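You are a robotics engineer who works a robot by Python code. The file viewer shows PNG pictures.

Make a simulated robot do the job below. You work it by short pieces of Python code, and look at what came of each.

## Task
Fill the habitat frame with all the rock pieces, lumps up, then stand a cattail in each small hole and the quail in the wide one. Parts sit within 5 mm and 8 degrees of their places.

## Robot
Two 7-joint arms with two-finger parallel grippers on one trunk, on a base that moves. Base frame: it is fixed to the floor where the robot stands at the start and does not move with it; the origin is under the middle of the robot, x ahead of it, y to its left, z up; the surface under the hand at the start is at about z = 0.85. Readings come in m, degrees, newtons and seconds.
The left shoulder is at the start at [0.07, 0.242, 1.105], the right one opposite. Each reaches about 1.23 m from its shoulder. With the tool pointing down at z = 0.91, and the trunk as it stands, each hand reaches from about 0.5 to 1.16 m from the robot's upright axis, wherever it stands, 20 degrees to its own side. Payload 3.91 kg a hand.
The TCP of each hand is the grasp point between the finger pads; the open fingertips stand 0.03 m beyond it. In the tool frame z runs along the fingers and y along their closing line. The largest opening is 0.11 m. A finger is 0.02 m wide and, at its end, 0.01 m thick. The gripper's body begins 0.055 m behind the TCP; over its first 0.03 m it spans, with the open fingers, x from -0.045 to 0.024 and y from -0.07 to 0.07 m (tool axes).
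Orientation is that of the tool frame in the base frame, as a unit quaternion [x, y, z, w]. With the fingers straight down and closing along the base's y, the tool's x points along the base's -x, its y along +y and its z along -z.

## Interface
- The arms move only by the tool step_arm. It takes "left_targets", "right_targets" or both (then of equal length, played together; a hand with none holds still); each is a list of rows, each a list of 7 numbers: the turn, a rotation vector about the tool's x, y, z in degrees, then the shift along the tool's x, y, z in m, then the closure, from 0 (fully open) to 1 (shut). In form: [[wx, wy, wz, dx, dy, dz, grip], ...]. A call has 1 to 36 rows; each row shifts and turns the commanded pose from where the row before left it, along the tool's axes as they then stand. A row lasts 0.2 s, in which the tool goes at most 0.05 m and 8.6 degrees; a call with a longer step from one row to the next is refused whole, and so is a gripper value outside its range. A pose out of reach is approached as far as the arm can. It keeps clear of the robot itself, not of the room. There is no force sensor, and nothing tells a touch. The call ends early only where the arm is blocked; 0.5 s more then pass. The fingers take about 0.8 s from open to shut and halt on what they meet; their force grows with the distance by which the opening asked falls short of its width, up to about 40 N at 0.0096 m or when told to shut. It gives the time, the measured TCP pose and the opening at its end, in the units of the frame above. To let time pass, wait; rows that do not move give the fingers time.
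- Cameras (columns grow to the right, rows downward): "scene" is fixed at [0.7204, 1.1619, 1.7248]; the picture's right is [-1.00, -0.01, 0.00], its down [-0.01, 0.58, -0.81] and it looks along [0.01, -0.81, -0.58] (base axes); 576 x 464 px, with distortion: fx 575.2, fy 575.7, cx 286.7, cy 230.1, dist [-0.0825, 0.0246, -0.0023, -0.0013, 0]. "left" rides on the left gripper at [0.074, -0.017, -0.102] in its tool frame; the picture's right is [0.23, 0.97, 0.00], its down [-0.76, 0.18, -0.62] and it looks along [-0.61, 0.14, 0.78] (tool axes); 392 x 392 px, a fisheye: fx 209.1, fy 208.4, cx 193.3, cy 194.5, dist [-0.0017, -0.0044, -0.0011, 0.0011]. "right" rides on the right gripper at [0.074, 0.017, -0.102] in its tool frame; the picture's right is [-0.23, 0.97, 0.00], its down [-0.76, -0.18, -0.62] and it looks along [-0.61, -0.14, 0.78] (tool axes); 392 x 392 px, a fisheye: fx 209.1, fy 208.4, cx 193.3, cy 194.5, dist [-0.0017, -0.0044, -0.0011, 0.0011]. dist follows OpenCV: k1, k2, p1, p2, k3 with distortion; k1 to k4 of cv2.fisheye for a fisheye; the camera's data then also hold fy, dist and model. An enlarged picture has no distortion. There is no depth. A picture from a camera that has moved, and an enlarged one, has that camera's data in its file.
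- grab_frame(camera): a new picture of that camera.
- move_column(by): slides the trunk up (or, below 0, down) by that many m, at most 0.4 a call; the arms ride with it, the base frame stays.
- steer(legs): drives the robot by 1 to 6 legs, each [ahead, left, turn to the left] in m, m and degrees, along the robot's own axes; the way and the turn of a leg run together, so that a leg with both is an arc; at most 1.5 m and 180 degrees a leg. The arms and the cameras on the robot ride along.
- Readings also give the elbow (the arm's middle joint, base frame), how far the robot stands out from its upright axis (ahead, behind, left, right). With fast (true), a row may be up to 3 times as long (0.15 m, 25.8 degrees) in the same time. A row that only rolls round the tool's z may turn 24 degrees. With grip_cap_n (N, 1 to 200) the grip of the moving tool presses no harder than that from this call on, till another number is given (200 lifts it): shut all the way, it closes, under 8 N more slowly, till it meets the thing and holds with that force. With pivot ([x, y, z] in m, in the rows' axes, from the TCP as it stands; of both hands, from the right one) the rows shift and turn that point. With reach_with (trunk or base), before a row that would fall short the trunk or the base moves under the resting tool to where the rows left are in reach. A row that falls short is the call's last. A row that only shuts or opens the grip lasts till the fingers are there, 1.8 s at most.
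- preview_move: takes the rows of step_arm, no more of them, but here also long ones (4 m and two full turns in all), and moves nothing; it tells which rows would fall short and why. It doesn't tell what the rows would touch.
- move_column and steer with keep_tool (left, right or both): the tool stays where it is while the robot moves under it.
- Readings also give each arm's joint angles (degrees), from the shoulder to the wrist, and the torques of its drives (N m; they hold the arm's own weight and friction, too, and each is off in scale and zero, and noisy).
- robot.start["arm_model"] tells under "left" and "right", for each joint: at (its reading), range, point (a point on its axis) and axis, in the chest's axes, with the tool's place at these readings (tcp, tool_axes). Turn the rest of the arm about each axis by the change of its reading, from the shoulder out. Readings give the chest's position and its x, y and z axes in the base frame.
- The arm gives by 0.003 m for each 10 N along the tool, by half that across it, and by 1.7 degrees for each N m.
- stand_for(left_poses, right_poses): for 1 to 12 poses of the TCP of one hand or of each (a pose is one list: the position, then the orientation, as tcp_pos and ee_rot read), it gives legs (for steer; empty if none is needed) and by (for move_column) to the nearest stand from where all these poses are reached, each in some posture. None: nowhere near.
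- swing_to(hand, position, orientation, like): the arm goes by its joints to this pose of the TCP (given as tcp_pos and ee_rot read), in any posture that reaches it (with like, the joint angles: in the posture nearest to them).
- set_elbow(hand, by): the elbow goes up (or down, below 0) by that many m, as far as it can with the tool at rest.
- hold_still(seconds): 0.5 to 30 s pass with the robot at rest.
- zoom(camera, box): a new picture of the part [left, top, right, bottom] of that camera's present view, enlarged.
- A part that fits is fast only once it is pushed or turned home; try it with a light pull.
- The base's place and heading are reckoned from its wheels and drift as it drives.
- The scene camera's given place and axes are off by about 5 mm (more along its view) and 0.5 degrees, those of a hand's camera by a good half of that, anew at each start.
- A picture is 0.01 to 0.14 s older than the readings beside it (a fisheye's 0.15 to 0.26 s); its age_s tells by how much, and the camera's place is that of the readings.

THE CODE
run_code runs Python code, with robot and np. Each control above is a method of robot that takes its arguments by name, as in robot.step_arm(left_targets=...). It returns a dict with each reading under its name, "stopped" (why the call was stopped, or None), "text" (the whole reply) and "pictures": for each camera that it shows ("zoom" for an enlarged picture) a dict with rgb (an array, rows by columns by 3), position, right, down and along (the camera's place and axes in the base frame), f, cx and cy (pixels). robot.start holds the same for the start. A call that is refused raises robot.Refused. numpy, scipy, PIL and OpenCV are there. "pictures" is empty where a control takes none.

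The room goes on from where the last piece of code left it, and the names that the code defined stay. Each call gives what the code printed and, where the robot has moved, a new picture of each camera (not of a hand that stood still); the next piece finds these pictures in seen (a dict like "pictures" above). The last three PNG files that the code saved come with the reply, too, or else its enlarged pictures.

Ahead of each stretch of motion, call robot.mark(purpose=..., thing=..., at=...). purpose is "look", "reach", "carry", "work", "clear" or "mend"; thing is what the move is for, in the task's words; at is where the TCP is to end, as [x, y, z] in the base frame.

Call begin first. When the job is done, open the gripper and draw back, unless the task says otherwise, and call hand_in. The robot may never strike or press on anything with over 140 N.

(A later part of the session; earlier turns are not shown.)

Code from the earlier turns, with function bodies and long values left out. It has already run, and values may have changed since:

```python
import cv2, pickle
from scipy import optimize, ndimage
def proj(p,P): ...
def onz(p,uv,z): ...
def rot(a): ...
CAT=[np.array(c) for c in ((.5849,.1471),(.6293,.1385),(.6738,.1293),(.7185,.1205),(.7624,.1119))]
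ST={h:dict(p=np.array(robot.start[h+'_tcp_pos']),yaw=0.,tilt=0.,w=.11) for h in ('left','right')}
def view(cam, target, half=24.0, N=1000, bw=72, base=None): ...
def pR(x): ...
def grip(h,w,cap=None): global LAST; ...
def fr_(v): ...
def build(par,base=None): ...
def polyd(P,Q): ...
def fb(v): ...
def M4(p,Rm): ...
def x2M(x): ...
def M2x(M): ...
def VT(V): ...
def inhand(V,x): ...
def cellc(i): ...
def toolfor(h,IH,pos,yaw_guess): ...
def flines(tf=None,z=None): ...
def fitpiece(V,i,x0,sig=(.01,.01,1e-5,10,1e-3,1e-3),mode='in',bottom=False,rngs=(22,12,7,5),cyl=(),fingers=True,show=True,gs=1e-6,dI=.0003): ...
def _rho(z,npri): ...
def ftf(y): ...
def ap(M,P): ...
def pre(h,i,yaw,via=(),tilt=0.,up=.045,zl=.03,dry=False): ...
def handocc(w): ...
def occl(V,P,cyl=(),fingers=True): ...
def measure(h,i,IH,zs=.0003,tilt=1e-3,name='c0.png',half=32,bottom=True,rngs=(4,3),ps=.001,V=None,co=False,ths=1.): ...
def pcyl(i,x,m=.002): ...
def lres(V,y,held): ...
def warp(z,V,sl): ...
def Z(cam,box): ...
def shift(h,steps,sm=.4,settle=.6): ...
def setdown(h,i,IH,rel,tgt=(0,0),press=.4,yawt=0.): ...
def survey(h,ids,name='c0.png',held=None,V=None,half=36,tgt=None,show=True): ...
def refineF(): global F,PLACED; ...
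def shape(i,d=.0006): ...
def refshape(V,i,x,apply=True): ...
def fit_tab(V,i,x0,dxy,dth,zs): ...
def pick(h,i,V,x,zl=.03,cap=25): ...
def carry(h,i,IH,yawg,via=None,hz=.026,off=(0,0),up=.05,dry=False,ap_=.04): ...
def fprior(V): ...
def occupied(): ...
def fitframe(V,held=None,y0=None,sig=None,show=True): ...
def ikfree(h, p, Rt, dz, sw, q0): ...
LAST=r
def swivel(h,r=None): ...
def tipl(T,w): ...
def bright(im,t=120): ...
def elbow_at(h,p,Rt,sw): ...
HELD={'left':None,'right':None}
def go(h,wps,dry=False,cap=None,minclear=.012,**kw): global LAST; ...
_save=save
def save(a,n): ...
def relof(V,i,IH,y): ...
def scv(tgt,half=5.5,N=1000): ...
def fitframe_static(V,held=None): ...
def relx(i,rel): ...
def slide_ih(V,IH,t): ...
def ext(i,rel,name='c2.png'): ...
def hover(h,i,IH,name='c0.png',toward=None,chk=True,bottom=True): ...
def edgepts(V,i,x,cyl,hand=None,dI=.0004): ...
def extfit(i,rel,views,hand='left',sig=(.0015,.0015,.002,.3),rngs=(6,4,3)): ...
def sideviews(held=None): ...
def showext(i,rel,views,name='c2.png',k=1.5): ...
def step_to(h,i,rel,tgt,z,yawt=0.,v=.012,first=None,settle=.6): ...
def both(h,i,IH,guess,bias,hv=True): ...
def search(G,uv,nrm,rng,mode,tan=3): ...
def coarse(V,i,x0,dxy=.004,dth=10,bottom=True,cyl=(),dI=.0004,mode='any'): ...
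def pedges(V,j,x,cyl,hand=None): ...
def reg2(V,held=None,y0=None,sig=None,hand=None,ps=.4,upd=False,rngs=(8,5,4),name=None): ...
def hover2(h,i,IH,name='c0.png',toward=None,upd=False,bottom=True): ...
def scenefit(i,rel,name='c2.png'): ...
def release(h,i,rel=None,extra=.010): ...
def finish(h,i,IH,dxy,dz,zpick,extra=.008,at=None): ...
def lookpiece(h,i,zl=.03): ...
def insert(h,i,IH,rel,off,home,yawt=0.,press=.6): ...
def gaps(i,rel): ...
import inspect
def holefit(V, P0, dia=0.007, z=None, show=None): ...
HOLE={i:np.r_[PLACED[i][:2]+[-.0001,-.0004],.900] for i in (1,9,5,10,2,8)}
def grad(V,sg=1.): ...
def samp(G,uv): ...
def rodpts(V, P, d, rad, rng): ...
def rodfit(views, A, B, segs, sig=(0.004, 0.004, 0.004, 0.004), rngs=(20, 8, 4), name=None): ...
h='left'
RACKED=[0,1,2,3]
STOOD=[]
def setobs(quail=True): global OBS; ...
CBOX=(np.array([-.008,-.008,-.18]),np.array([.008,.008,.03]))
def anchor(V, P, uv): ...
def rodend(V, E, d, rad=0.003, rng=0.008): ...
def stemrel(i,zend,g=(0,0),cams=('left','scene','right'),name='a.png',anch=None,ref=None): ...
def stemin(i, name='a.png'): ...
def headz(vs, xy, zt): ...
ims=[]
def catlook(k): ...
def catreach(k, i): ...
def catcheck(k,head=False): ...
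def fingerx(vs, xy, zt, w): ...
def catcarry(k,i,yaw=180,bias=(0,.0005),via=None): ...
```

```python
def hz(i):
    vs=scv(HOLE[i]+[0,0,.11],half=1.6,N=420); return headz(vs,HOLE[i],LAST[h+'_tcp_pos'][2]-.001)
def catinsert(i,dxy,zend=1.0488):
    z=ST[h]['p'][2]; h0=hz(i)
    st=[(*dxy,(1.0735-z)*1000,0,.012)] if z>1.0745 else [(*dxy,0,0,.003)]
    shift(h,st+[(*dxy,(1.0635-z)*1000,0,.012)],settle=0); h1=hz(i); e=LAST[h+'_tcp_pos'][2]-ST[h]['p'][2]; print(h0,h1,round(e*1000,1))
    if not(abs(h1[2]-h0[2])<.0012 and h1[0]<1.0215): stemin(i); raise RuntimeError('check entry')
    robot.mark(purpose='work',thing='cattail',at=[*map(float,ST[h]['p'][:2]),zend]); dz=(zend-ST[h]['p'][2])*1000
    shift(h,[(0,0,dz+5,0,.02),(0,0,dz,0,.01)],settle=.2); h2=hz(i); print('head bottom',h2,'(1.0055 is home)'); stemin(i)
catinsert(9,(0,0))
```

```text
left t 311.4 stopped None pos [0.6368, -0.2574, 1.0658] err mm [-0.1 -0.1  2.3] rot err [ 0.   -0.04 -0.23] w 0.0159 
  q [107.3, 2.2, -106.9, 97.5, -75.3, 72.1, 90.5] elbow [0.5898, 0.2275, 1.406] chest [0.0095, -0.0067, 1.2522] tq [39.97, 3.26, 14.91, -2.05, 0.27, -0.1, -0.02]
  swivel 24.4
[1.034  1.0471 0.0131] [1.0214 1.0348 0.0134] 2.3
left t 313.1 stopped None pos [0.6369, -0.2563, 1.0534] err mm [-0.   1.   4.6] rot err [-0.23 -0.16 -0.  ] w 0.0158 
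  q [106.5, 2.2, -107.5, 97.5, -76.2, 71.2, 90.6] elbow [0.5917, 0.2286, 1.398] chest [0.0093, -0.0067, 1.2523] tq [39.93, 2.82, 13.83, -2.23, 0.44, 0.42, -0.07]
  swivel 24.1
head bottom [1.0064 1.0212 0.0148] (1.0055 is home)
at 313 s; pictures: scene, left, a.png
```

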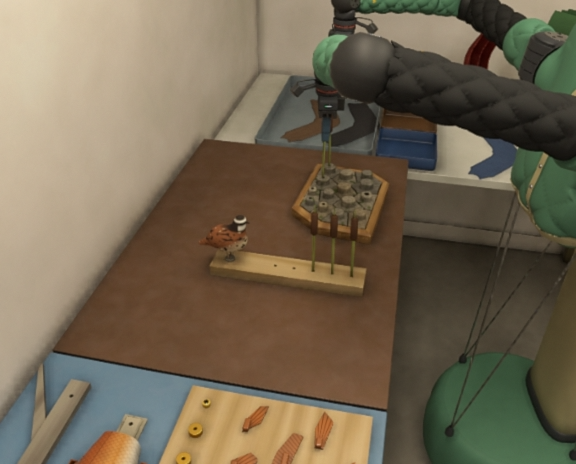

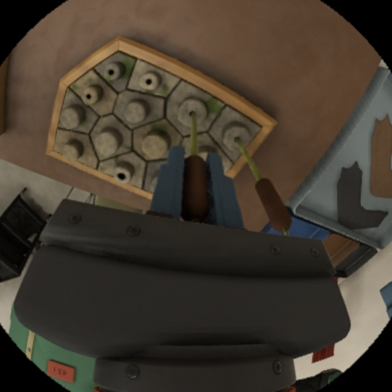

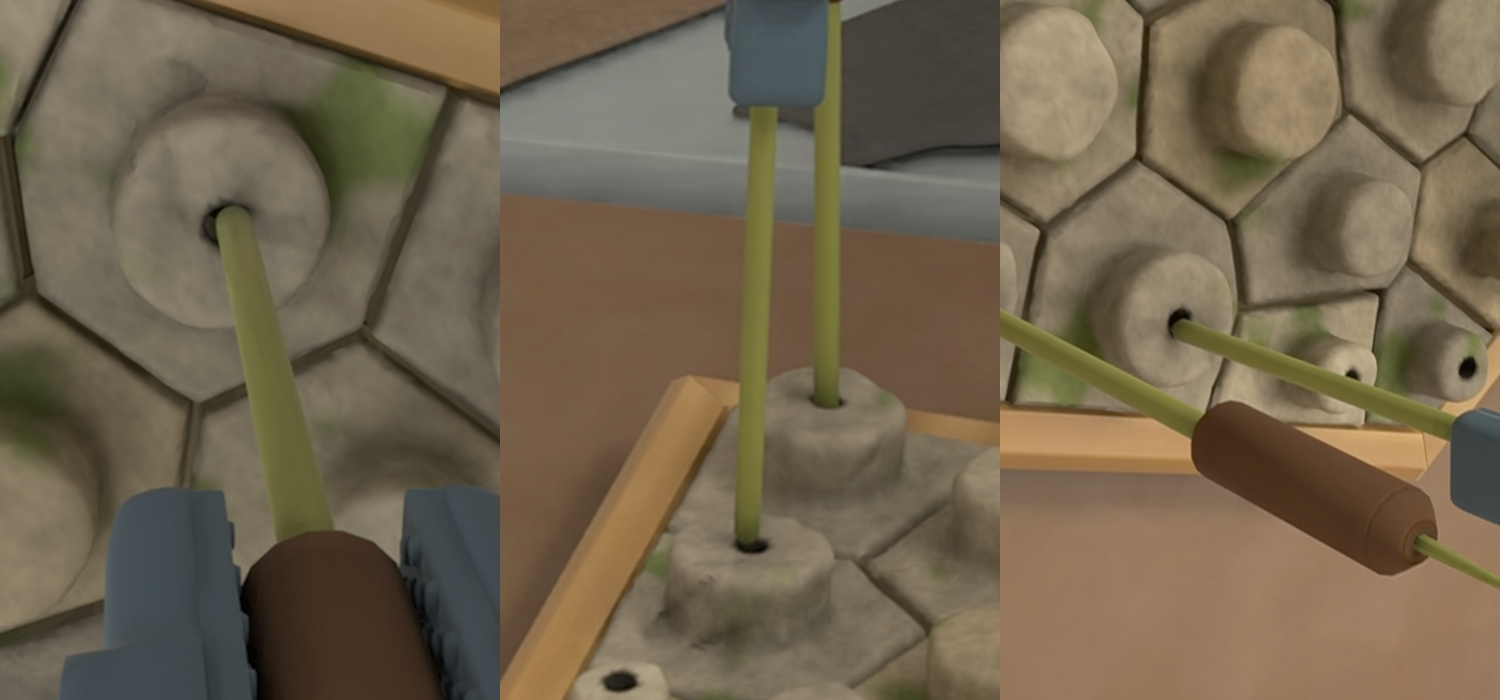

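```python
def holefit2(V,P0,dia=.0076):
    # rim of a partly hidden hole: only edges from dark (not green) to stone count
    c=holefit(V,P0,dia)[0][:2]; z=P0[2]; rgb=ndimage.gaussian_filter(V['rgb'].astype(np.float32),(.8,.8,0)); G=rgb.mean(-1); gr=(rgb[...,1]-rgb[...,2])/(G+25)
    an=np.radians(np.arange(0,360,5)); d=np.c_[np.cos(an),np.sin(an)]; r=dia/2
    for it in range(4):
        rr=r+np.arange(-.0018,.00181,.00005); Q=c+d[:,None]*rr[None,:,None]; uv=proj(V,np.concatenate([Q,np.full(Q.shape[:2]+(1,),z)],-1)); S=lambda A:ndimage.map_coordinates(A,[uv[...,1],uv[...,0]],order=1,mode='nearest')
        I=S(G); g=S(gr); D=ndimage.gaussian_filter1d(I,3,axis=1,order=1); D[g>.2]=0; j=D.argmax(1); n=np.arange(len(j)); E=c+d*rr[j][:,None]
        out=I[n,np.minimum(j+14,len(rr)-1)]; inn=I[n,np.maximum(j-10,0)]; k=(inn<.55*out)&(g[n,np.minimum(j+14,len(rr)-1)]<.22)&(g[n,np.maximum(j-6,0)]<.2)&(j>2)&(j<len(rr)-3)
        if k.sum()<8: return np.r_[c,z],0,9.
        s_=optimize.least_squares(lambda v:np.r_[(np.linalg.norm(E[k]-v[:2],axis=1)-v[2])*1000,np.full(25,(v[2]-dia/2)*1000)],np.r_[c,r],loss='soft_l1',f_scale=.2,x_scale=.001); c=s_.x[:2]; r=s_.x[2]
    return np.r_[c,z],2*r,int(k.sum())
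src=inspect.getsource(stemrel).replace('holefit(V_,HOLE[j],.0075)','holefit2(V_,HOLE[j])').replace("ends={V_['cam']:round((zend-.9+rodend(V_,E,d)[0])*1000,1) for V_ in vw}","ends={V_['cam']:round(float(zend-.9+rodend(V_,E,d,rng=.005)[0])*1000,1) for V_ in vw}").replace('round(dm*1000,1)','round(float(dm)*1000,1)')
exec(src)
def rodend(V,E,d,rad=.003,rng=.008):
    # height offset along d of the green stem's (tapered) end, from the greenness along its axis
    if 'G' not in V: V['G']=grad(V)
    w=E-V['position']; w/=np.linalg.norm(w); e=np.cross(d,w); e/=np.linalg.norm(e); f=np.cross(d,e); uv0=proj(V,E); t=uv0-proj(V,E+d*.001); t/=np.linalg.norm(t)
    if (proj(V,E+f*.001)-uv0)@t<0: f=-f
    an=np.radians([-20,0,20]); Q=.002*(np.cos(an)[:,None]*f+np.sin(an)[:,None]*e); s=np.arange(-rng,rng,.0001)
    uv=proj(V,E+s[:,None,None]*d+Q[None]); D=(samp(V['G'],uv-t*1.5)-samp(V['G'],uv+t*1.5)).mean(1)[:,2]; return s[D.argmax()],D.max()
Eo,lean,vw=stemrel(9,.9,g=(1,-1))
vs=scv([.63,-.3,1.06],half=3,N=900); save(vs['rgb'],'b.png')
```

```text
[('left', [-0.2, 0.4], 7.7, 38), ('scene', [0.1, 2.1], 7.7, 51), ('right', [0.0, -0.3], 7.8, 35)]
axis at hole mm [ 1.09 -1.31] lean deg [-0.1   0.39] end [ 1.09 -1.31  0.4 ] {'left': -3.3, 'scene': 0.4, 'right': 0.8} [40, 48, 48] 0.25
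at 313 s; pictures: a.png, b.png
```

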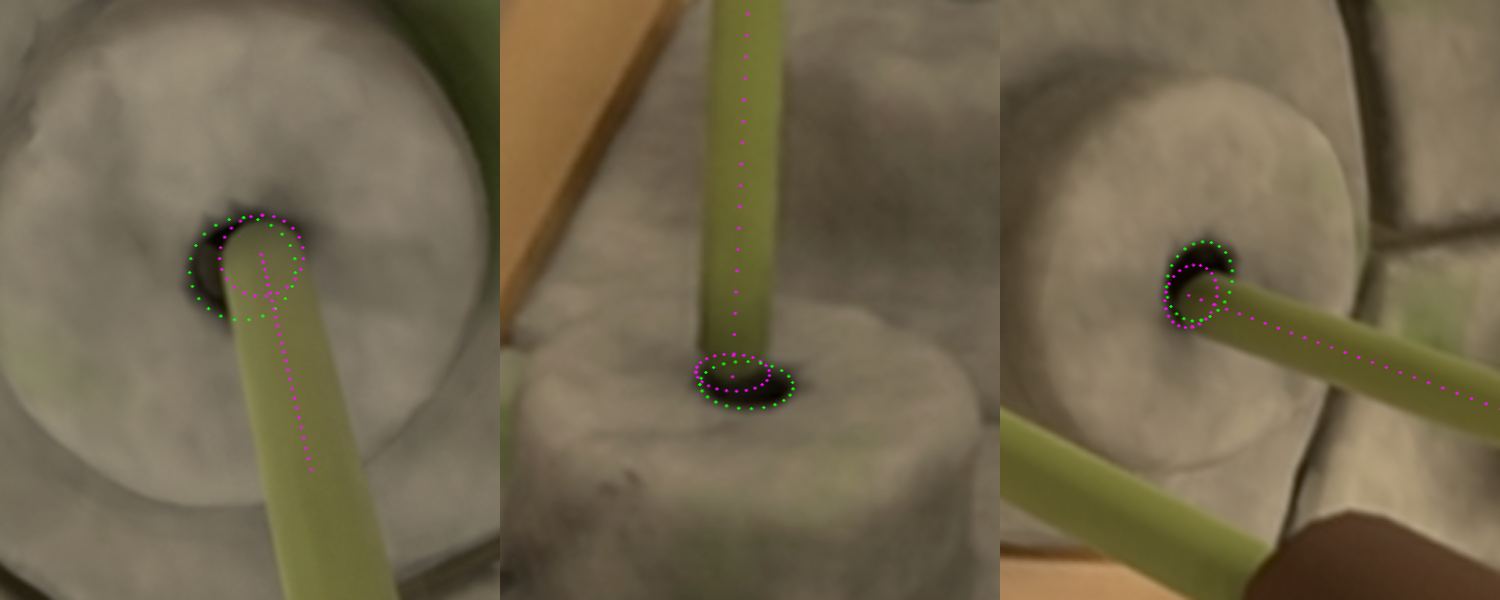

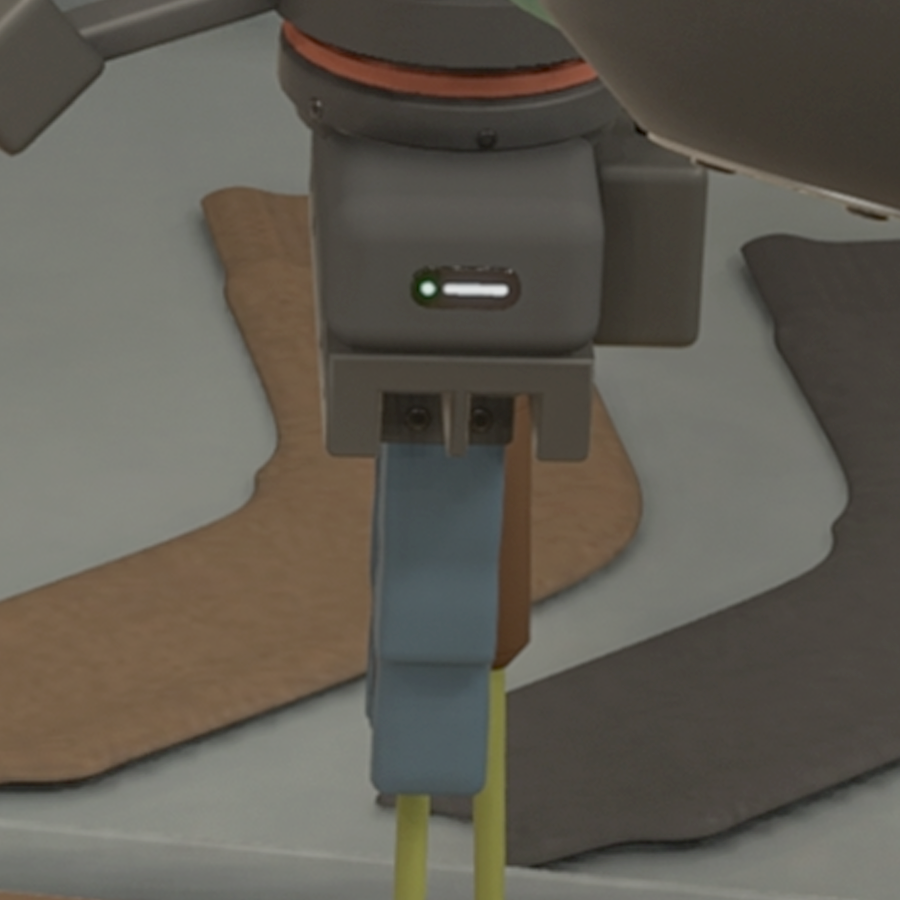

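```python
robot.mark(purpose='mend',thing='cattail',at=(ST[h]['p']+[-.001,.0012,.006]).tolist())
shift(h,[(0,0,6,0,.015),(-1.1,1.2,9,0,.008),(-1.1,1.2,6,0,.006)],settle=.5)
Eo,lean,vw=stemrel(9,.902,g=(0,0))
```

```text
left t 315.6 stopped None pos [0.6354, -0.2543, 1.0561] err mm [-0.4  1.8  1.3] rot err [-0.11 -0.04 -0.  ] w 0.0156 
  q [107.4, 2.2, -107.9, 97.9, -75.3, 71.0, 90.6] elbow [0.5931, 0.2287, 1.404] chest [0.0101, -0.0071, 1.2514] tq [44.2, 3.49, 19.5, -3.91, 0.3, 0.11, -0.01]
  swivel 24.7
[('left', [-0.1, 0.2], 7.9, 49), ('scene', [0.2, 1.9], 7.9, 62), ('right', [0.2, -0.4], 7.8, 46)]
axis at hole mm [-0.89  1.04] lean deg [-0.04  0.26] end [-0.89  1.06  4.4 ] {'left': 0.5, 'scene': 4.4, 'right': 3.8} [40, 48, 48] 0.25
at 316 s; pictures: scene, a.png
```

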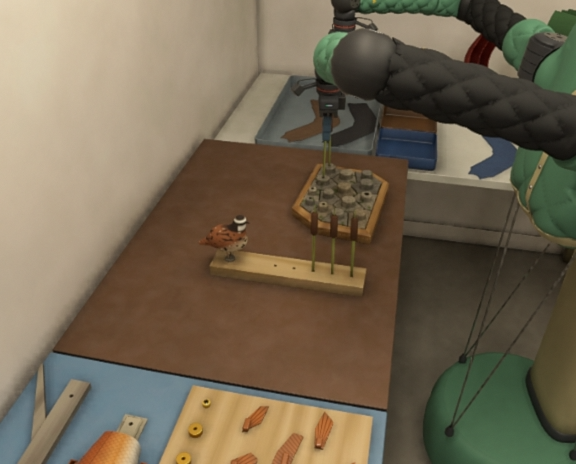

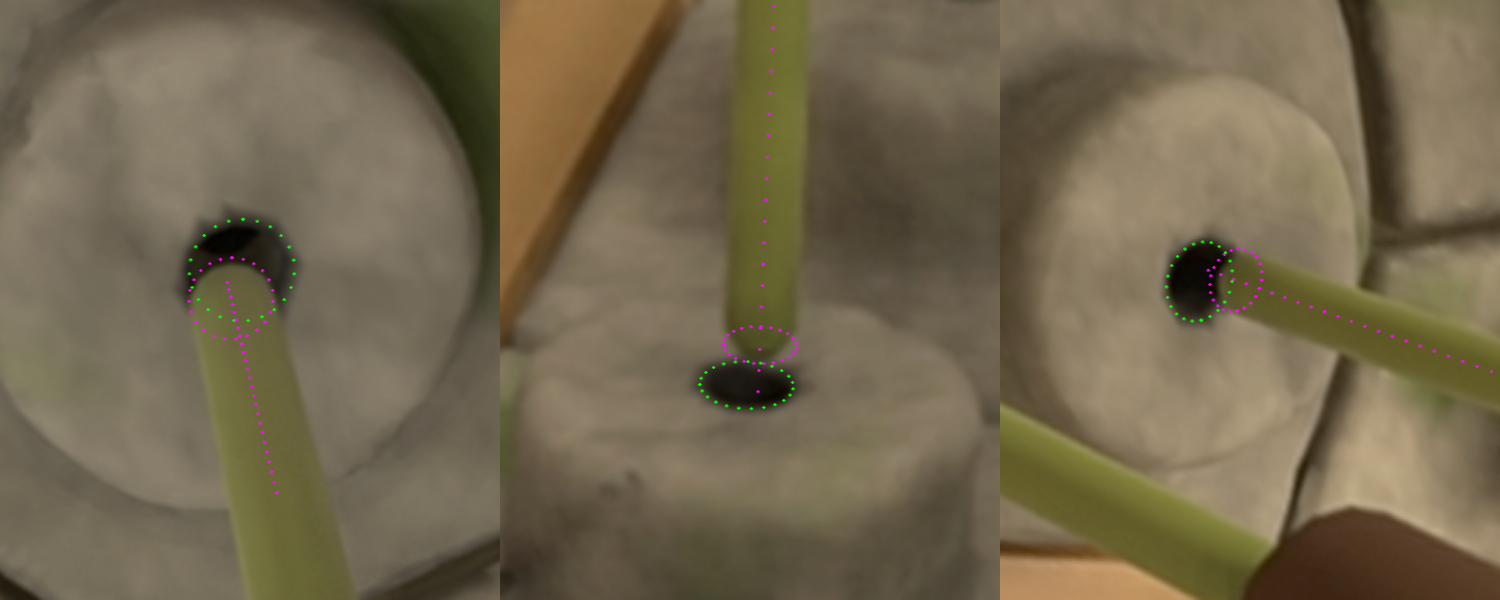

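```python
shift(h,[(0,0,-3,0,.008)],settle=.2)
Eo,lean,vw=stemrel(9,.901,g=(0,0))
```

```text
left t 316.7 stopped None pos [0.6367, -0.2538, 1.0537] err mm [0.9 2.3 1.9] rot err [-0.11 -0.04 -0.  ] w 0.0156 
  q [107.1, 2.3, -108.0, 97.8, -75.5, 70.9, 90.5] elbow [0.5895, 0.2274, 1.4023] chest [0.0101, -0.0071, 1.2514] tq [44.44, 3.49, 18.8, -3.34, 0.26, 0.01, -0.03]
  swivel 24.9
[('left', [0.5, -0.6], 7.7, 42), ('scene', [0.1, 2.1], 7.7, 38), ('right', [0.3, -0.5], 7.8, 39)]
axis at hole mm [0.55 1.98] lean deg [-0.06  0.04] end [0.55 1.98 0.5 ] {'left': 1.4, 'scene': 0.5, 'right': 0.7} [40, 48, 48] 0.49
at 317 s; pictures: scene, left, a.png
```

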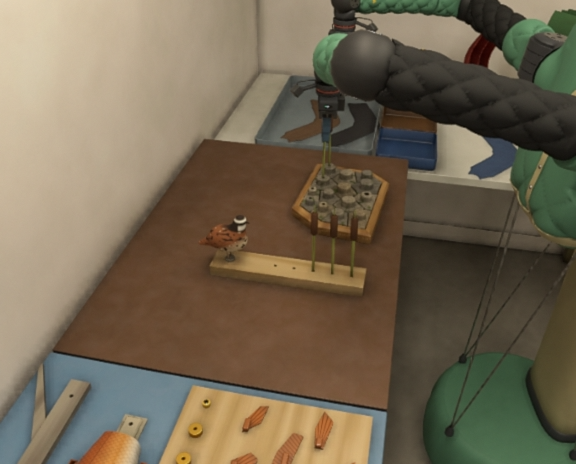

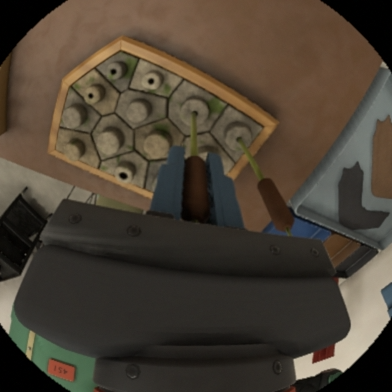

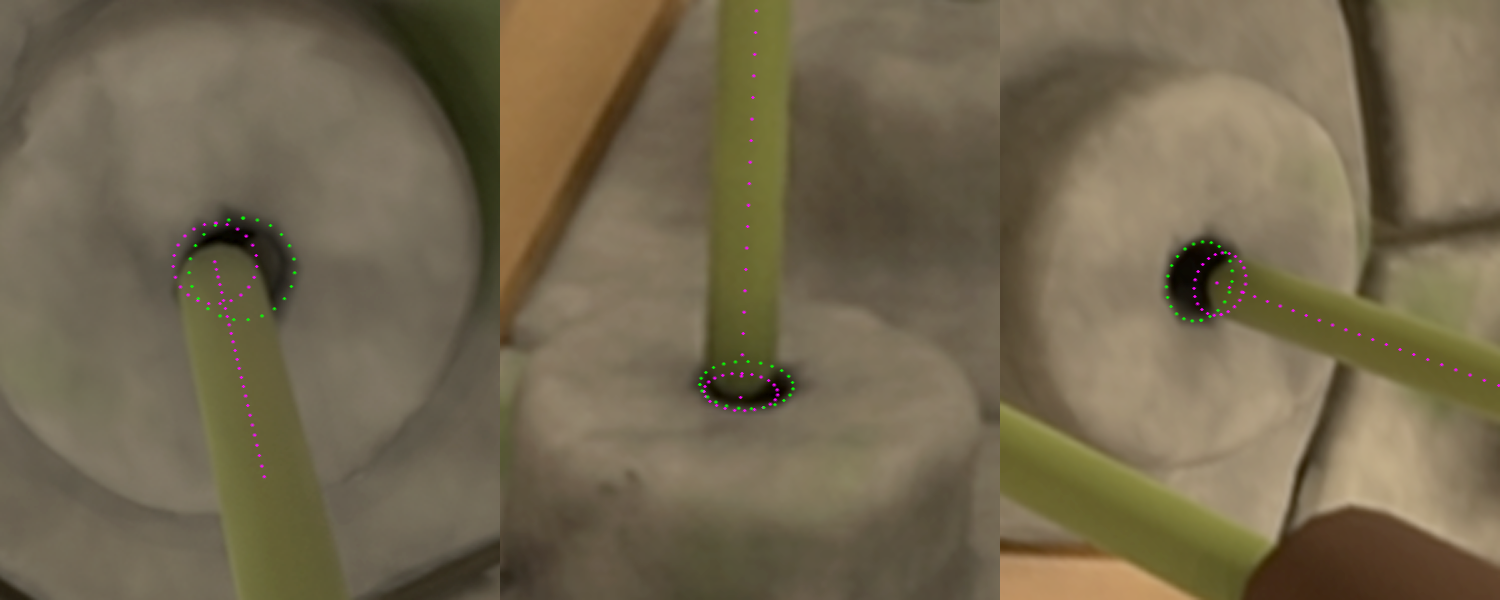

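```python
shift(h,[(-.1,-1.3,0,0,.003)],settle=.3)
Eo,lean,vw=stemrel(9,.901,g=(0,0))
```

```text
left t 318.0 stopped None pos [0.635, -0.2552, 1.0515] err mm [-0.7  2.2 -0.3] rot err [-0.11 -0.04 -0.  ] w 0.0156 
  q [107.1, 2.1, -108.0, 97.8, -75.6, 70.8, 90.6] elbow [0.5888, 0.2258, 1.4004] chest [0.0101, -0.0072, 1.2514] tq [44.53, 4.3, 19.58, -3.12, 0.28, 0.11, 0.01]
  swivel 24.8
[('left', [-0.1, 1.2], 8.0, 50), ('scene', [0.2, 1.9], 7.8, 43), ('right', [0.4, -0.6], 7.7, 37)]
axis at hole mm [-0.52  0.19] lean deg [0.01 0.33] end [-0.52  0.18 -0.6 ] {'left': -2.9, 'scene': -0.6, 'right': 0.3} [40, 48, 48] 0.24
at 318 s; pictures: scene, a.png
```

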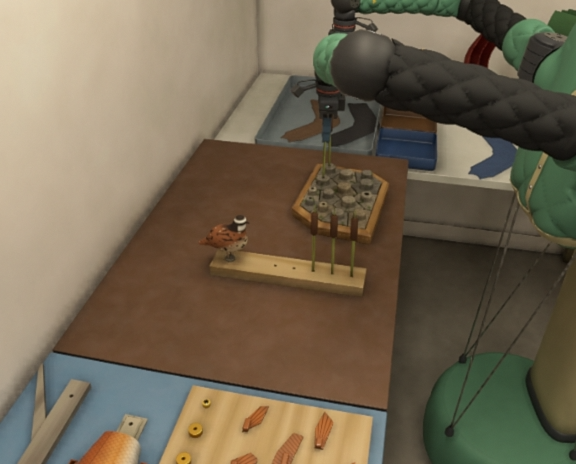

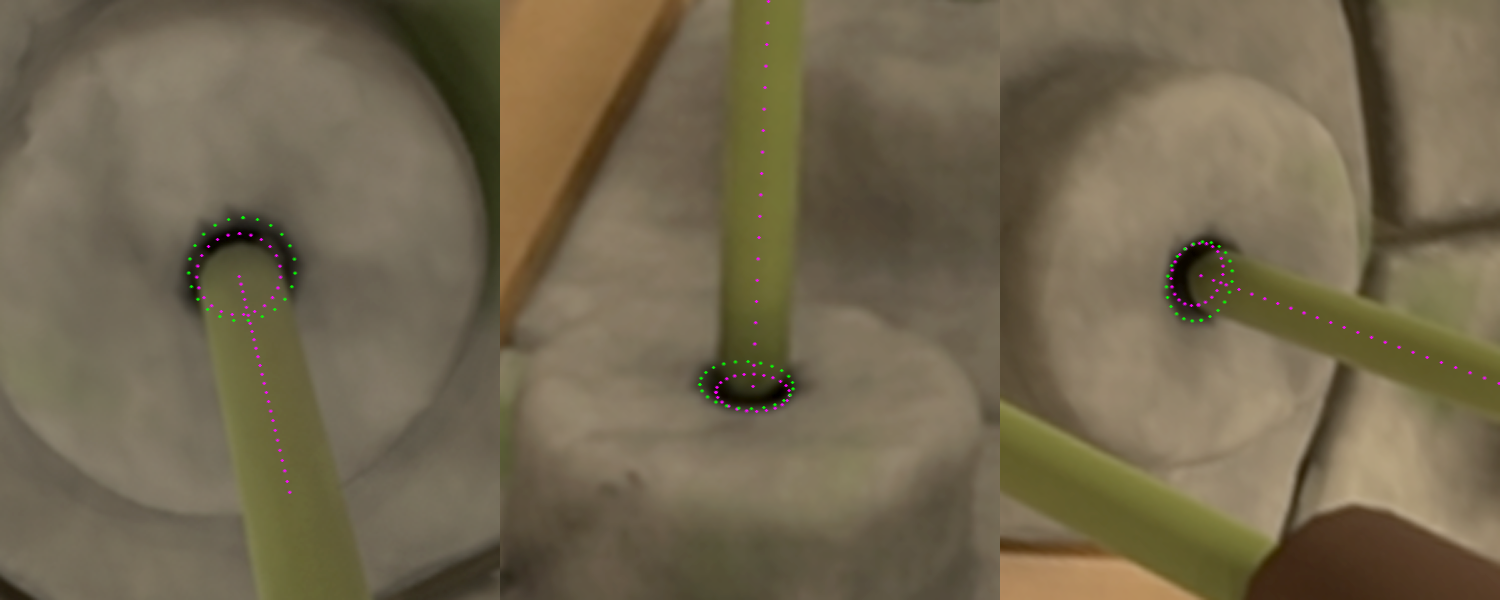

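```python
def tq(): return np.array(LAST[[k for k in LAST if k.startswith('left') and 'torq' in k][0]])
print([k for k in LAST if k!='pictures'])
t0=tq(); shift(h,[(0,0,-6,0,.01)],settle=.1); print(np.round(tq()-t0,2))
V,vs,vr=stemin(9)
vs=scv([.63,-.3,1.06],half=3,N=900); vr=view('right',[.63,-.3,1.08],half=20,N=900,bw=66); save(np.hstack([vs['rgb'],vr['rgb']]),'b.png')
```

```text
['stopped', 'text', 't', 'left_tcp_pos', 'left_ee_rot', 'left_width', 'left_joint angles', 'left_joint torques', 'left_elbow', 'right_tcp_pos', 'right_ee_rot', 'right_width', 'right_joint angles', 'right_joint torques', 'right_elbow', "left joints allow a turn about the tool's z of", 'trunk travel left (down, up)', 'robot x, y, heading', 'stands out', 'chest position', 'chest axes']
left t 319.4 stopped None pos [0.6363, -0.2563, 1.0467] err mm [0.6 1.1 0.9] rot err [-0.11 -0.04 -0.  ] w 0.0156 
  q [106.8, 2.0, -108.3, 97.8, -75.9, 70.5, 90.8] elbow [0.5901, 0.2256, 1.399] chest [0.0101, -0.0071, 1.2514] tq [44.49, 3.14, 19.3, -3.66, 0.26, 0.15, 0.01]
  swivel 25.0
[-0.04 -1.16 -0.28 -0.54 -0.02  0.04  0.  ]
at 319 s; pictures: scene, left, a.png, b.png
```

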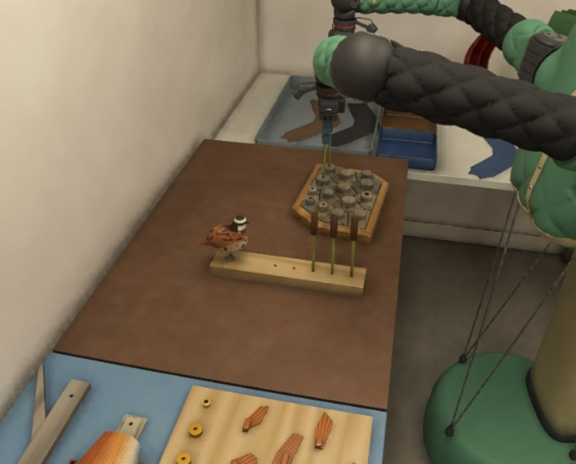

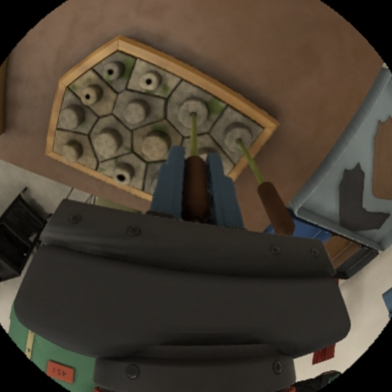

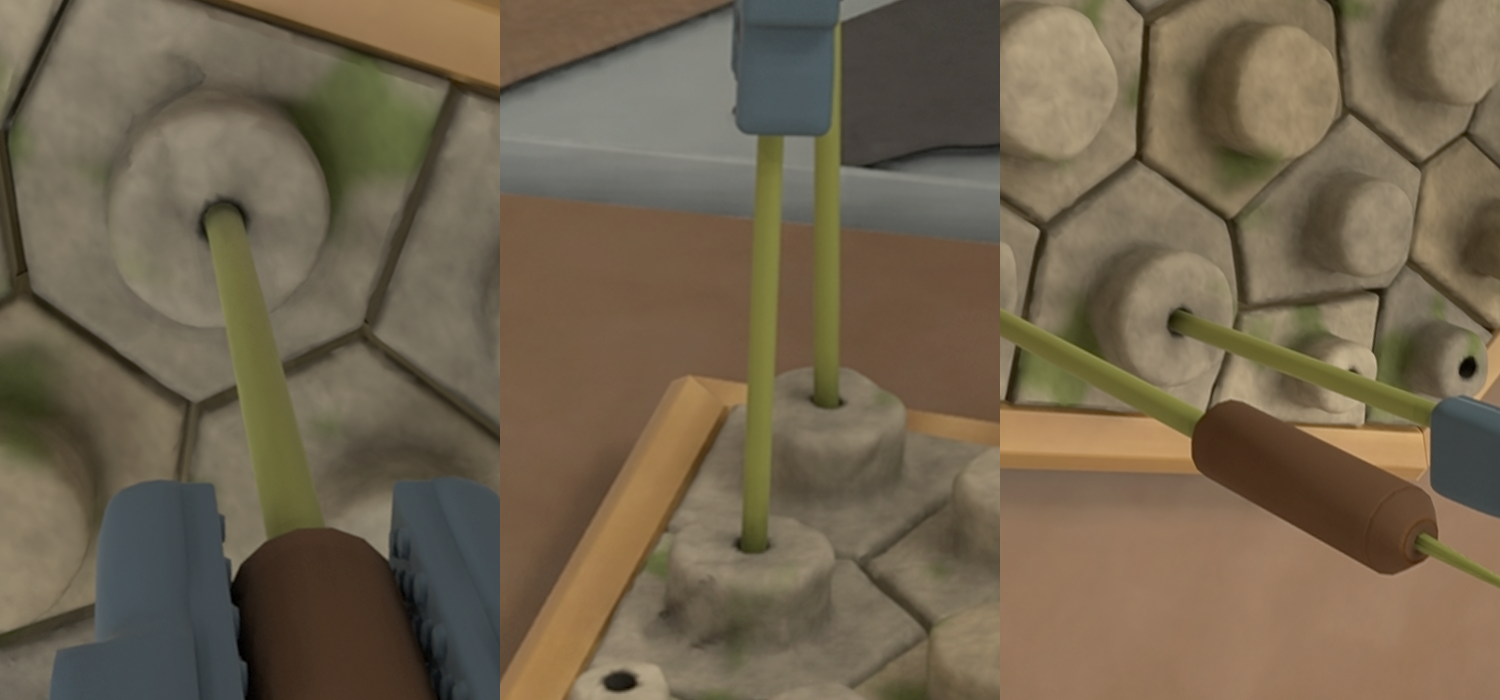

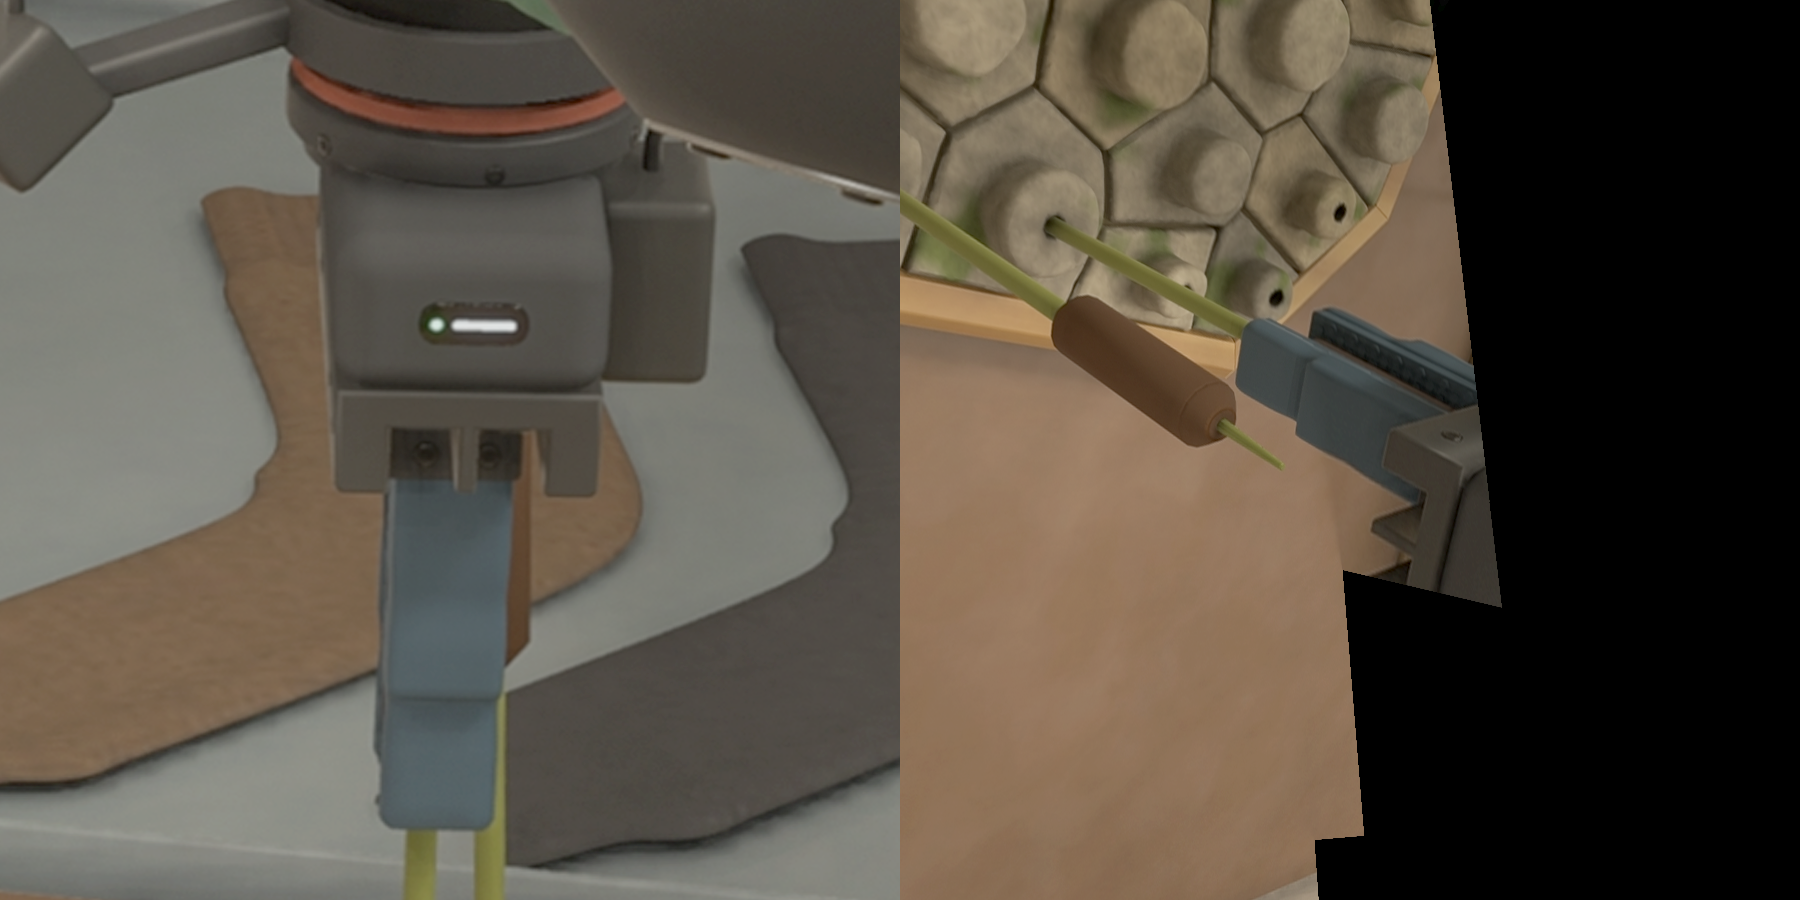

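```python
for z in (1.080,1.083,1.086): print(np.round(onz(vr,[383,467],z),4))
print('body corners',[np.round(onz(vr,u,1.0467+.055-.002),4) for u in ([487,470],[472,528])])
V=view('left',[.625,-.325,1.0],half=22,N=900,bw=66); vs=scv([.625,-.32,.98],half=3.2,N=900); vr2=view('right',[.625,-.325,1.0],half=22,N=900,bw=66)
a,b,n,r=rodfit([V,vs,vr2],HOLE[1].copy(),HOLE[1]+[.004,-.002,.14],[[(.905,.99,.003),(1.015,1.05,.008)],[(.905,.99,.003)],[(.905,.99,.003),(1.015,1.05,.008)]],rngs=(24,8,4),name='a.png'); print(np.round(a,4),np.round((b-a)*1000,1),n,r, 'tip',np.round(a+(b-a)*.185/.14,4))
```

```text
[[ 0.6297 -0.3209  1.08  ]]
[[ 0.6276 -0.3242  1.083 ]]
[[ 0.6254 -0.3274  1.086 ]]
body corners [array([[ 0.6234, -0.3105,  1.0997]]), array([[ 0.6373, -0.3113,  1.0997]])]
[ 0.6184 -0.3233  0.9   ] [  5.   -1.4 140. ] [61, 43, 36] 0.52 tip [ 0.6249 -0.3251  1.085 ]
at 319 s; pictures: none, as the robot has not moved
```

```python
robot.mark(purpose='carry',thing='cattail',at=(ST[h]['p']-[0,0,.009]).tolist())
t0=tq(); shift(h,[(0,0,-9,0,.015)],settle=0); print(np.round(tq()-t0,2))
def catreach(k,i,up=1.145):
    a,b=catlook(k); p=ST[h]['p']; tg=np.array([b[0]+.0003,CAT[k][1]-.001,1.025])
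    robot.mark(purpose='clear',thing='cattail',at=[p[0],p[1],up]); grip(h,.042); HELD[h]=None
    W=[dict(p=p+[0,0,.04],v=.1),dict(p=[p[0],p[1],up],v=.16),dict(p=[*(p[:2]*.8+tg[:2]*.2),up+.005],v=.2),dict(p=tg+[0,-.03,.105],tilt=0,yaw=180,w=.038,v=.22),dict(p=tg+[0,0,.08],v=.14),dict(p=tg+[0,0,.02],v=.1),dict(p=tg,v=.05),dict(t=.2)]
    STOOD.append(i); RACKED.remove(k); setobs(); go(h,W,dry=True,minclear=.003)
    robot.mark(purpose='reach',thing='cattail',at=tg.tolist()); go(h,W)
    return catcheck(k)
a,b=catreach(2,9)
vr=view('right',[.64,-.27,.99],half=22,N=900,bw=66); save(vr['rgb'],'b.png')
```

```text
left t 320.6 stopped None pos [0.6383, -0.2545, 1.0361] err mm [ 2.6  2.9 -0.7] rot err [-0.23 -0.04 -0.  ] w 0.0156 
  q [106.2, 1.9, -108.7, 97.6, -76.5, 70.0, 90.8] elbow [0.5943, 0.2246, 1.3919] chest [0.0101, -0.0073, 1.2514] tq [44.31, 3.51, 19.39, -3.1, 0.21, 0.18, -0.06]
  swivel 24.7
[-0.18  0.37  0.09  0.56 -0.05  0.03 -0.07]
scene [0.6738 0.1293 0.875 ] [  1.3   0.  135. ] [69] 0.17
left t 321.4 stopped None pos [0.6365, -0.2554, 1.0363] err mm [ 0.8  2.  -0.5] rot err [-0.11  0.07 -0.12] w 0.0416 
  q [106.1, 1.9, -108.8, 97.6, -76.4, 70.0, 90.7] elbow [0.5928, 0.2247, 1.3941] chest [0.0101, -0.0071, 1.2514] tq [44.71, 3.43, 19.19, -3.18, 0.29, 0.17, -0.02]
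rows 23 clear [0.011 0.331 1.   ] at rows [0 0 0] every row is in reach
left t 326.2 stopped None pos [0.6747, 0.1297, 1.0264] err mm [-0.7  1.4  1.4] rot err [ 0.    0.   -0.11] w 0.0388 
  q [107.6, 41.4, -114.9, 117.1, -84.2, 72.4, 71.9] elbow [0.4832, 0.5742, 1.367] chest [0.0101, -0.0026, 1.2514] tq [39.34, -4.36, 18.82, -0.63, 0.27, 0.08, -0.1]
  swivel 18.5
foot [0.6738 0.1302 0.875 ] lean mm [  1.3   2.8 135. ] [35, 46] 0.02 foot by hand cam - tcp [  -1.4    1.1 -145.7]
at 326 s; pictures: scene, left, a.png, b.png
```

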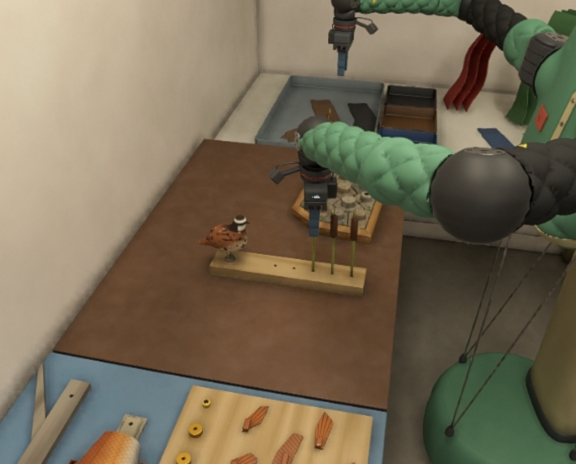

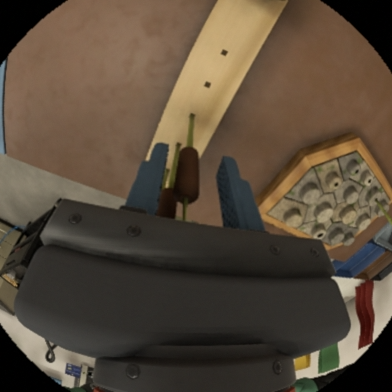

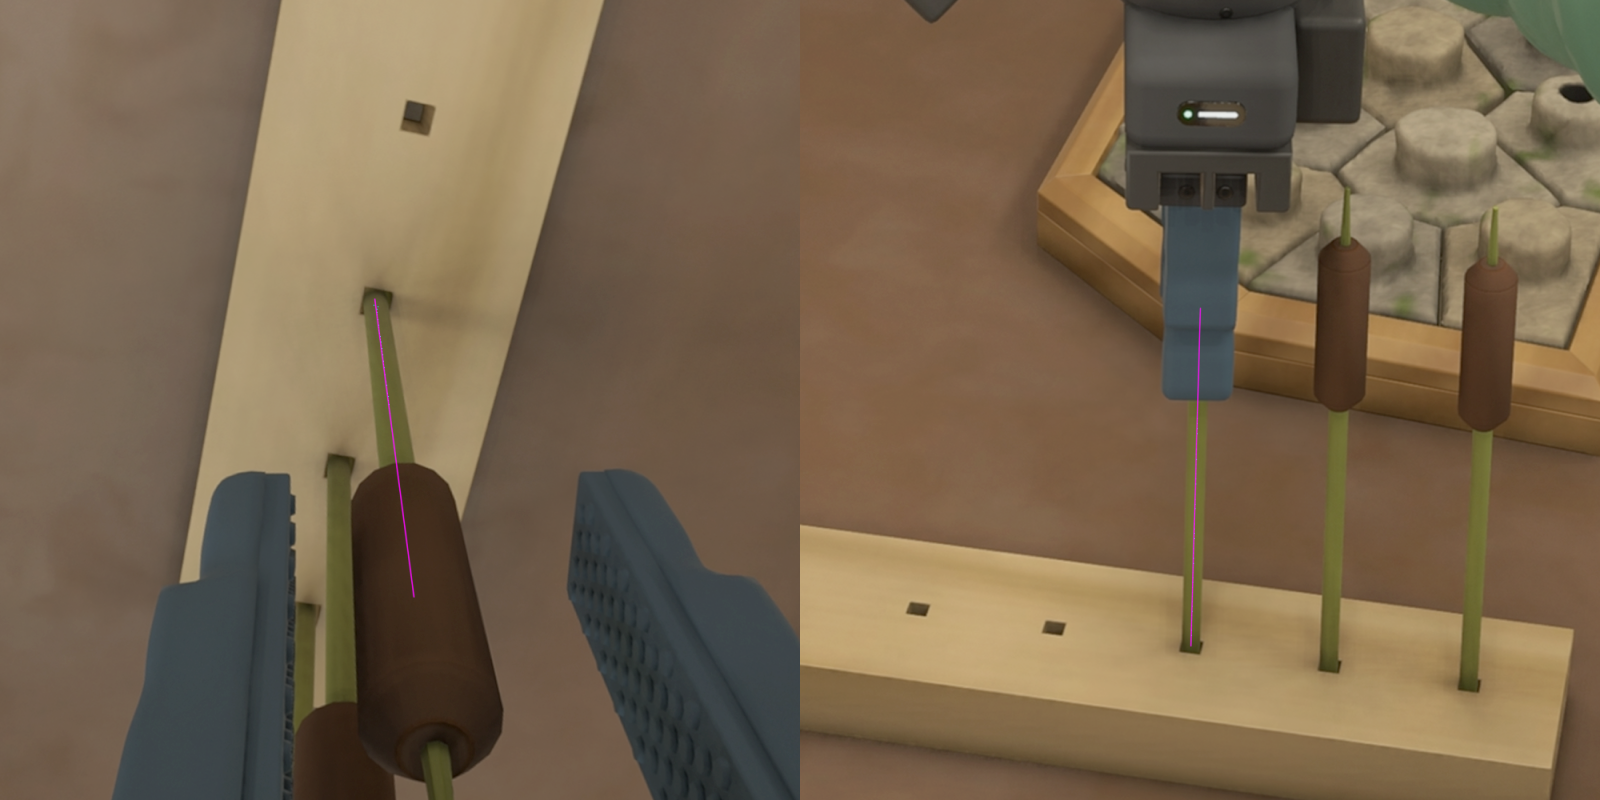

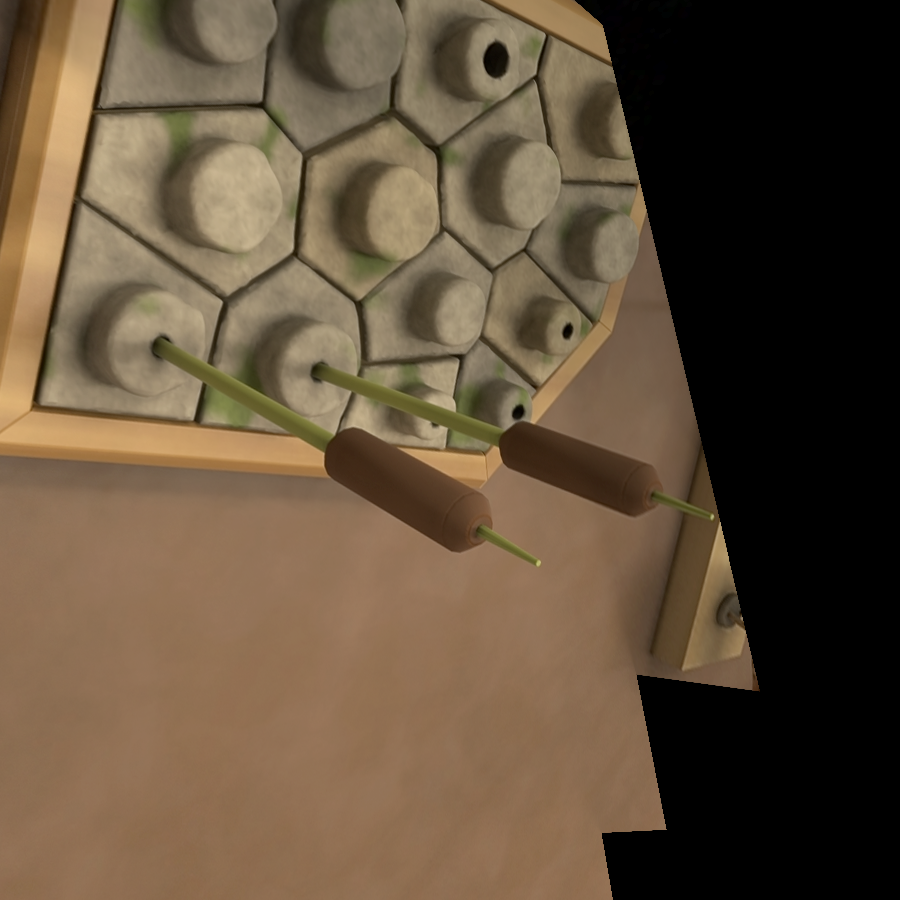

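```python
exec(inspect.getsource(catcarry).replace('1.078]','1.0745]').replace('[0,0,.027]','[0,0,.024]').replace('[0,0,.022]','[0,0,.025]').replace('[0,0,.014]','[0,0,.016]'))
catcarry(2,5,bias=(0,.0005))
Eo,lean,vw=stemrel(5,.906,g=(0,0),cams=('left','scene'))
```

```text
left t 328.4 stopped None pos [0.6749, 0.1298, 1.0268] err mm [-0.5  1.5  1.8] rot err [ 0.11 -0.   -0.11] w 0.0155 
  q [107.6, 41.4, -114.8, 117.1, -84.3, 72.6, 71.9] elbow [0.4832, 0.5742, 1.367] chest [0.0101, -0.0027, 1.2514] tq [39.78, -4.38, 18.63, -0.07, 0.25, 0.09, -0.02]
lean 0.49 off mm -1.45
rows 23 clear [0.022 0.307 0.027] at rows [ 0 16  0] every row is in reach
left t 333.1 stopped None pos [0.6727, -0.1919, 1.0762] err mm [0.8 4.  1.7] rot err [ 0.    0.15 -0.23] w 0.0154 
  q [107.3, 8.8, -107.0, 99.3, -75.6, 73.3, 85.8] elbow [0.5901, 0.291, 1.4035] chest [0.0099, -0.0062, 1.2526] tq [45.76, 2.3, 19.63, -3.22, 0.32, 0.15, -0.01]
  swivel 22.5
[('left', [0.6, 1.6], 7.7, 27), ('scene', [0.0, 1.2], 7.9, 53)]
axis at hole mm [2.08 0.63] lean deg [-0.25  0.35] end [2.06 0.66 4.7 ] {'left': 4.5, 'scene': 4.7} [40, 48] 0.25
at 333 s; pictures: scene, left, a.png
```

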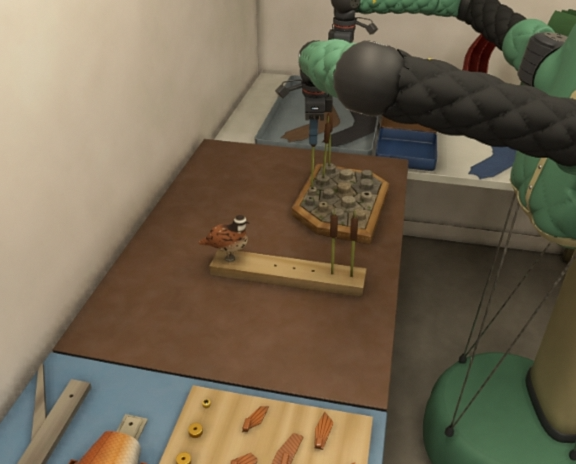

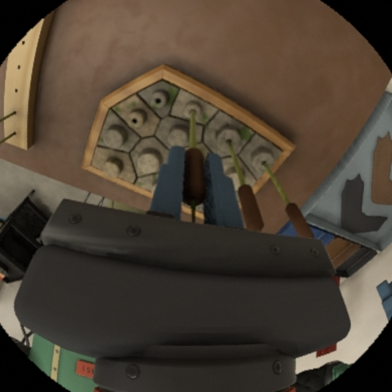

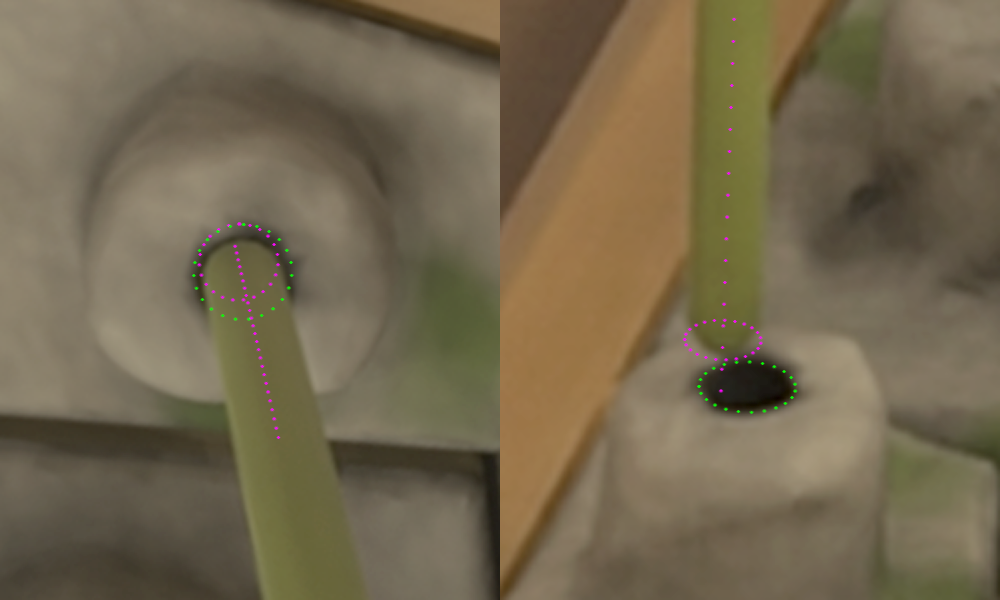

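```python
def rodpts(V,P,d,rad,rng):
    # measured image centres of a rod; the stem is found by its greenness, edge by edge
    if 'G' not in V: V['G']=grad(V)
    e=np.cross(d,P-V['position']); e/=np.linalg.norm(e,axis=1)[:,None]; uv=proj(V,P); hw=proj(V,P+e*rad[:,None])-uv
    tt=proj(V,P+d*.001)-uv; tt/=np.linalg.norm(tt,axis=1)[:,None]; n=np.c_[-tt[:,1],tt[:,0]]; w=np.abs((hw*n).sum(1))
    o=np.arange(-rng-3,rng+3.01,.25); S=[]
    for sg in (-1,1):
        q=uv[:,None]+n[:,None]*(o[None,:,None]+sg*w[:,None,None]); D=0
        for t in (-2,0,2): D=D+samp(V['G'],q+n[:,None]*1.2+tt[:,None]*t)-samp(V['G'],q-n[:,None]*1.2+tt[:,None]*t)
        S.append(np.linalg.norm(D,axis=-1)/3)
    T=np.sqrt(S[0]*S[1]); T[:,:12]=0; T[:,-12:]=0; j=T.argmax(1); H,W=V['rgb'].shape[:2]; ok=(uv[:,0]>20)&(uv[:,0]<W-20)&(uv[:,1]>20)&(uv[:,1]<H-20)&(j>12)&(j<len(o)-13)
    win=np.abs(np.arange(len(o))[None]-j[:,None])<=11; oo=(o[(S[0]*win).argmax(1)]+o[(S[1]*win).argmax(1)])/2
    return uv+n*oo[:,None],n,T.max(1)*ok
exec(inspect.getsource(stemrel).replace("zend+(.085 if cam=='left' else .1)","zend+(.075 if cam=='left' else .09)")) if False else None
Eo,lean,vw=stemrel(5,.905,g=(2,0),cams=('left','scene'),name='b.png')
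shift(h,[(-1.4,0,-1,0,.003),(-1.4,0,-3,0,.006)],settle=.3)
Eo,lean,vw=stemrel(5,.901,g=(0,0),cams=('left','scene'))
```

```text
[('left', [0.6, 1.6], 7.7, 28), ('scene', [0.1, 1.2], 7.9, 55)]
axis at hole mm [2.   0.59] lean deg [-0.23  0.39] end [1.98 0.62 4.7 ] {'left': 4.1, 'scene': 4.7} [40, 48] 0.16
left t 335.0 stopped None pos [0.6717, -0.1938, 1.0727] err mm [1.2 2.1 1.2] rot err [ 0.    0.15 -0.11] w 0.0154 
  q [107.2, 8.8, -107.1, 99.4, -75.8, 73.2, 86.0] elbow [0.5895, 0.2899, 1.4025] chest [0.0099, -0.006, 1.2526] tq [45.31, 1.92, 19.49, -3.91, 0.37, 0.18, -0.05]
  swivel 22.7
[('left', [-1.5, -0.4], 7.8, 41), ('scene', [-0.0, 1.4], 7.7, 43)]
axis at hole mm [0.76 0.19] lean deg [-0.25  0.15] end [0.76 0.19 1.4 ] {'left': -1.8, 'scene': 1.4} [40, 48] 0.24
at 335 s; pictures: scene, b.png, a.png
```

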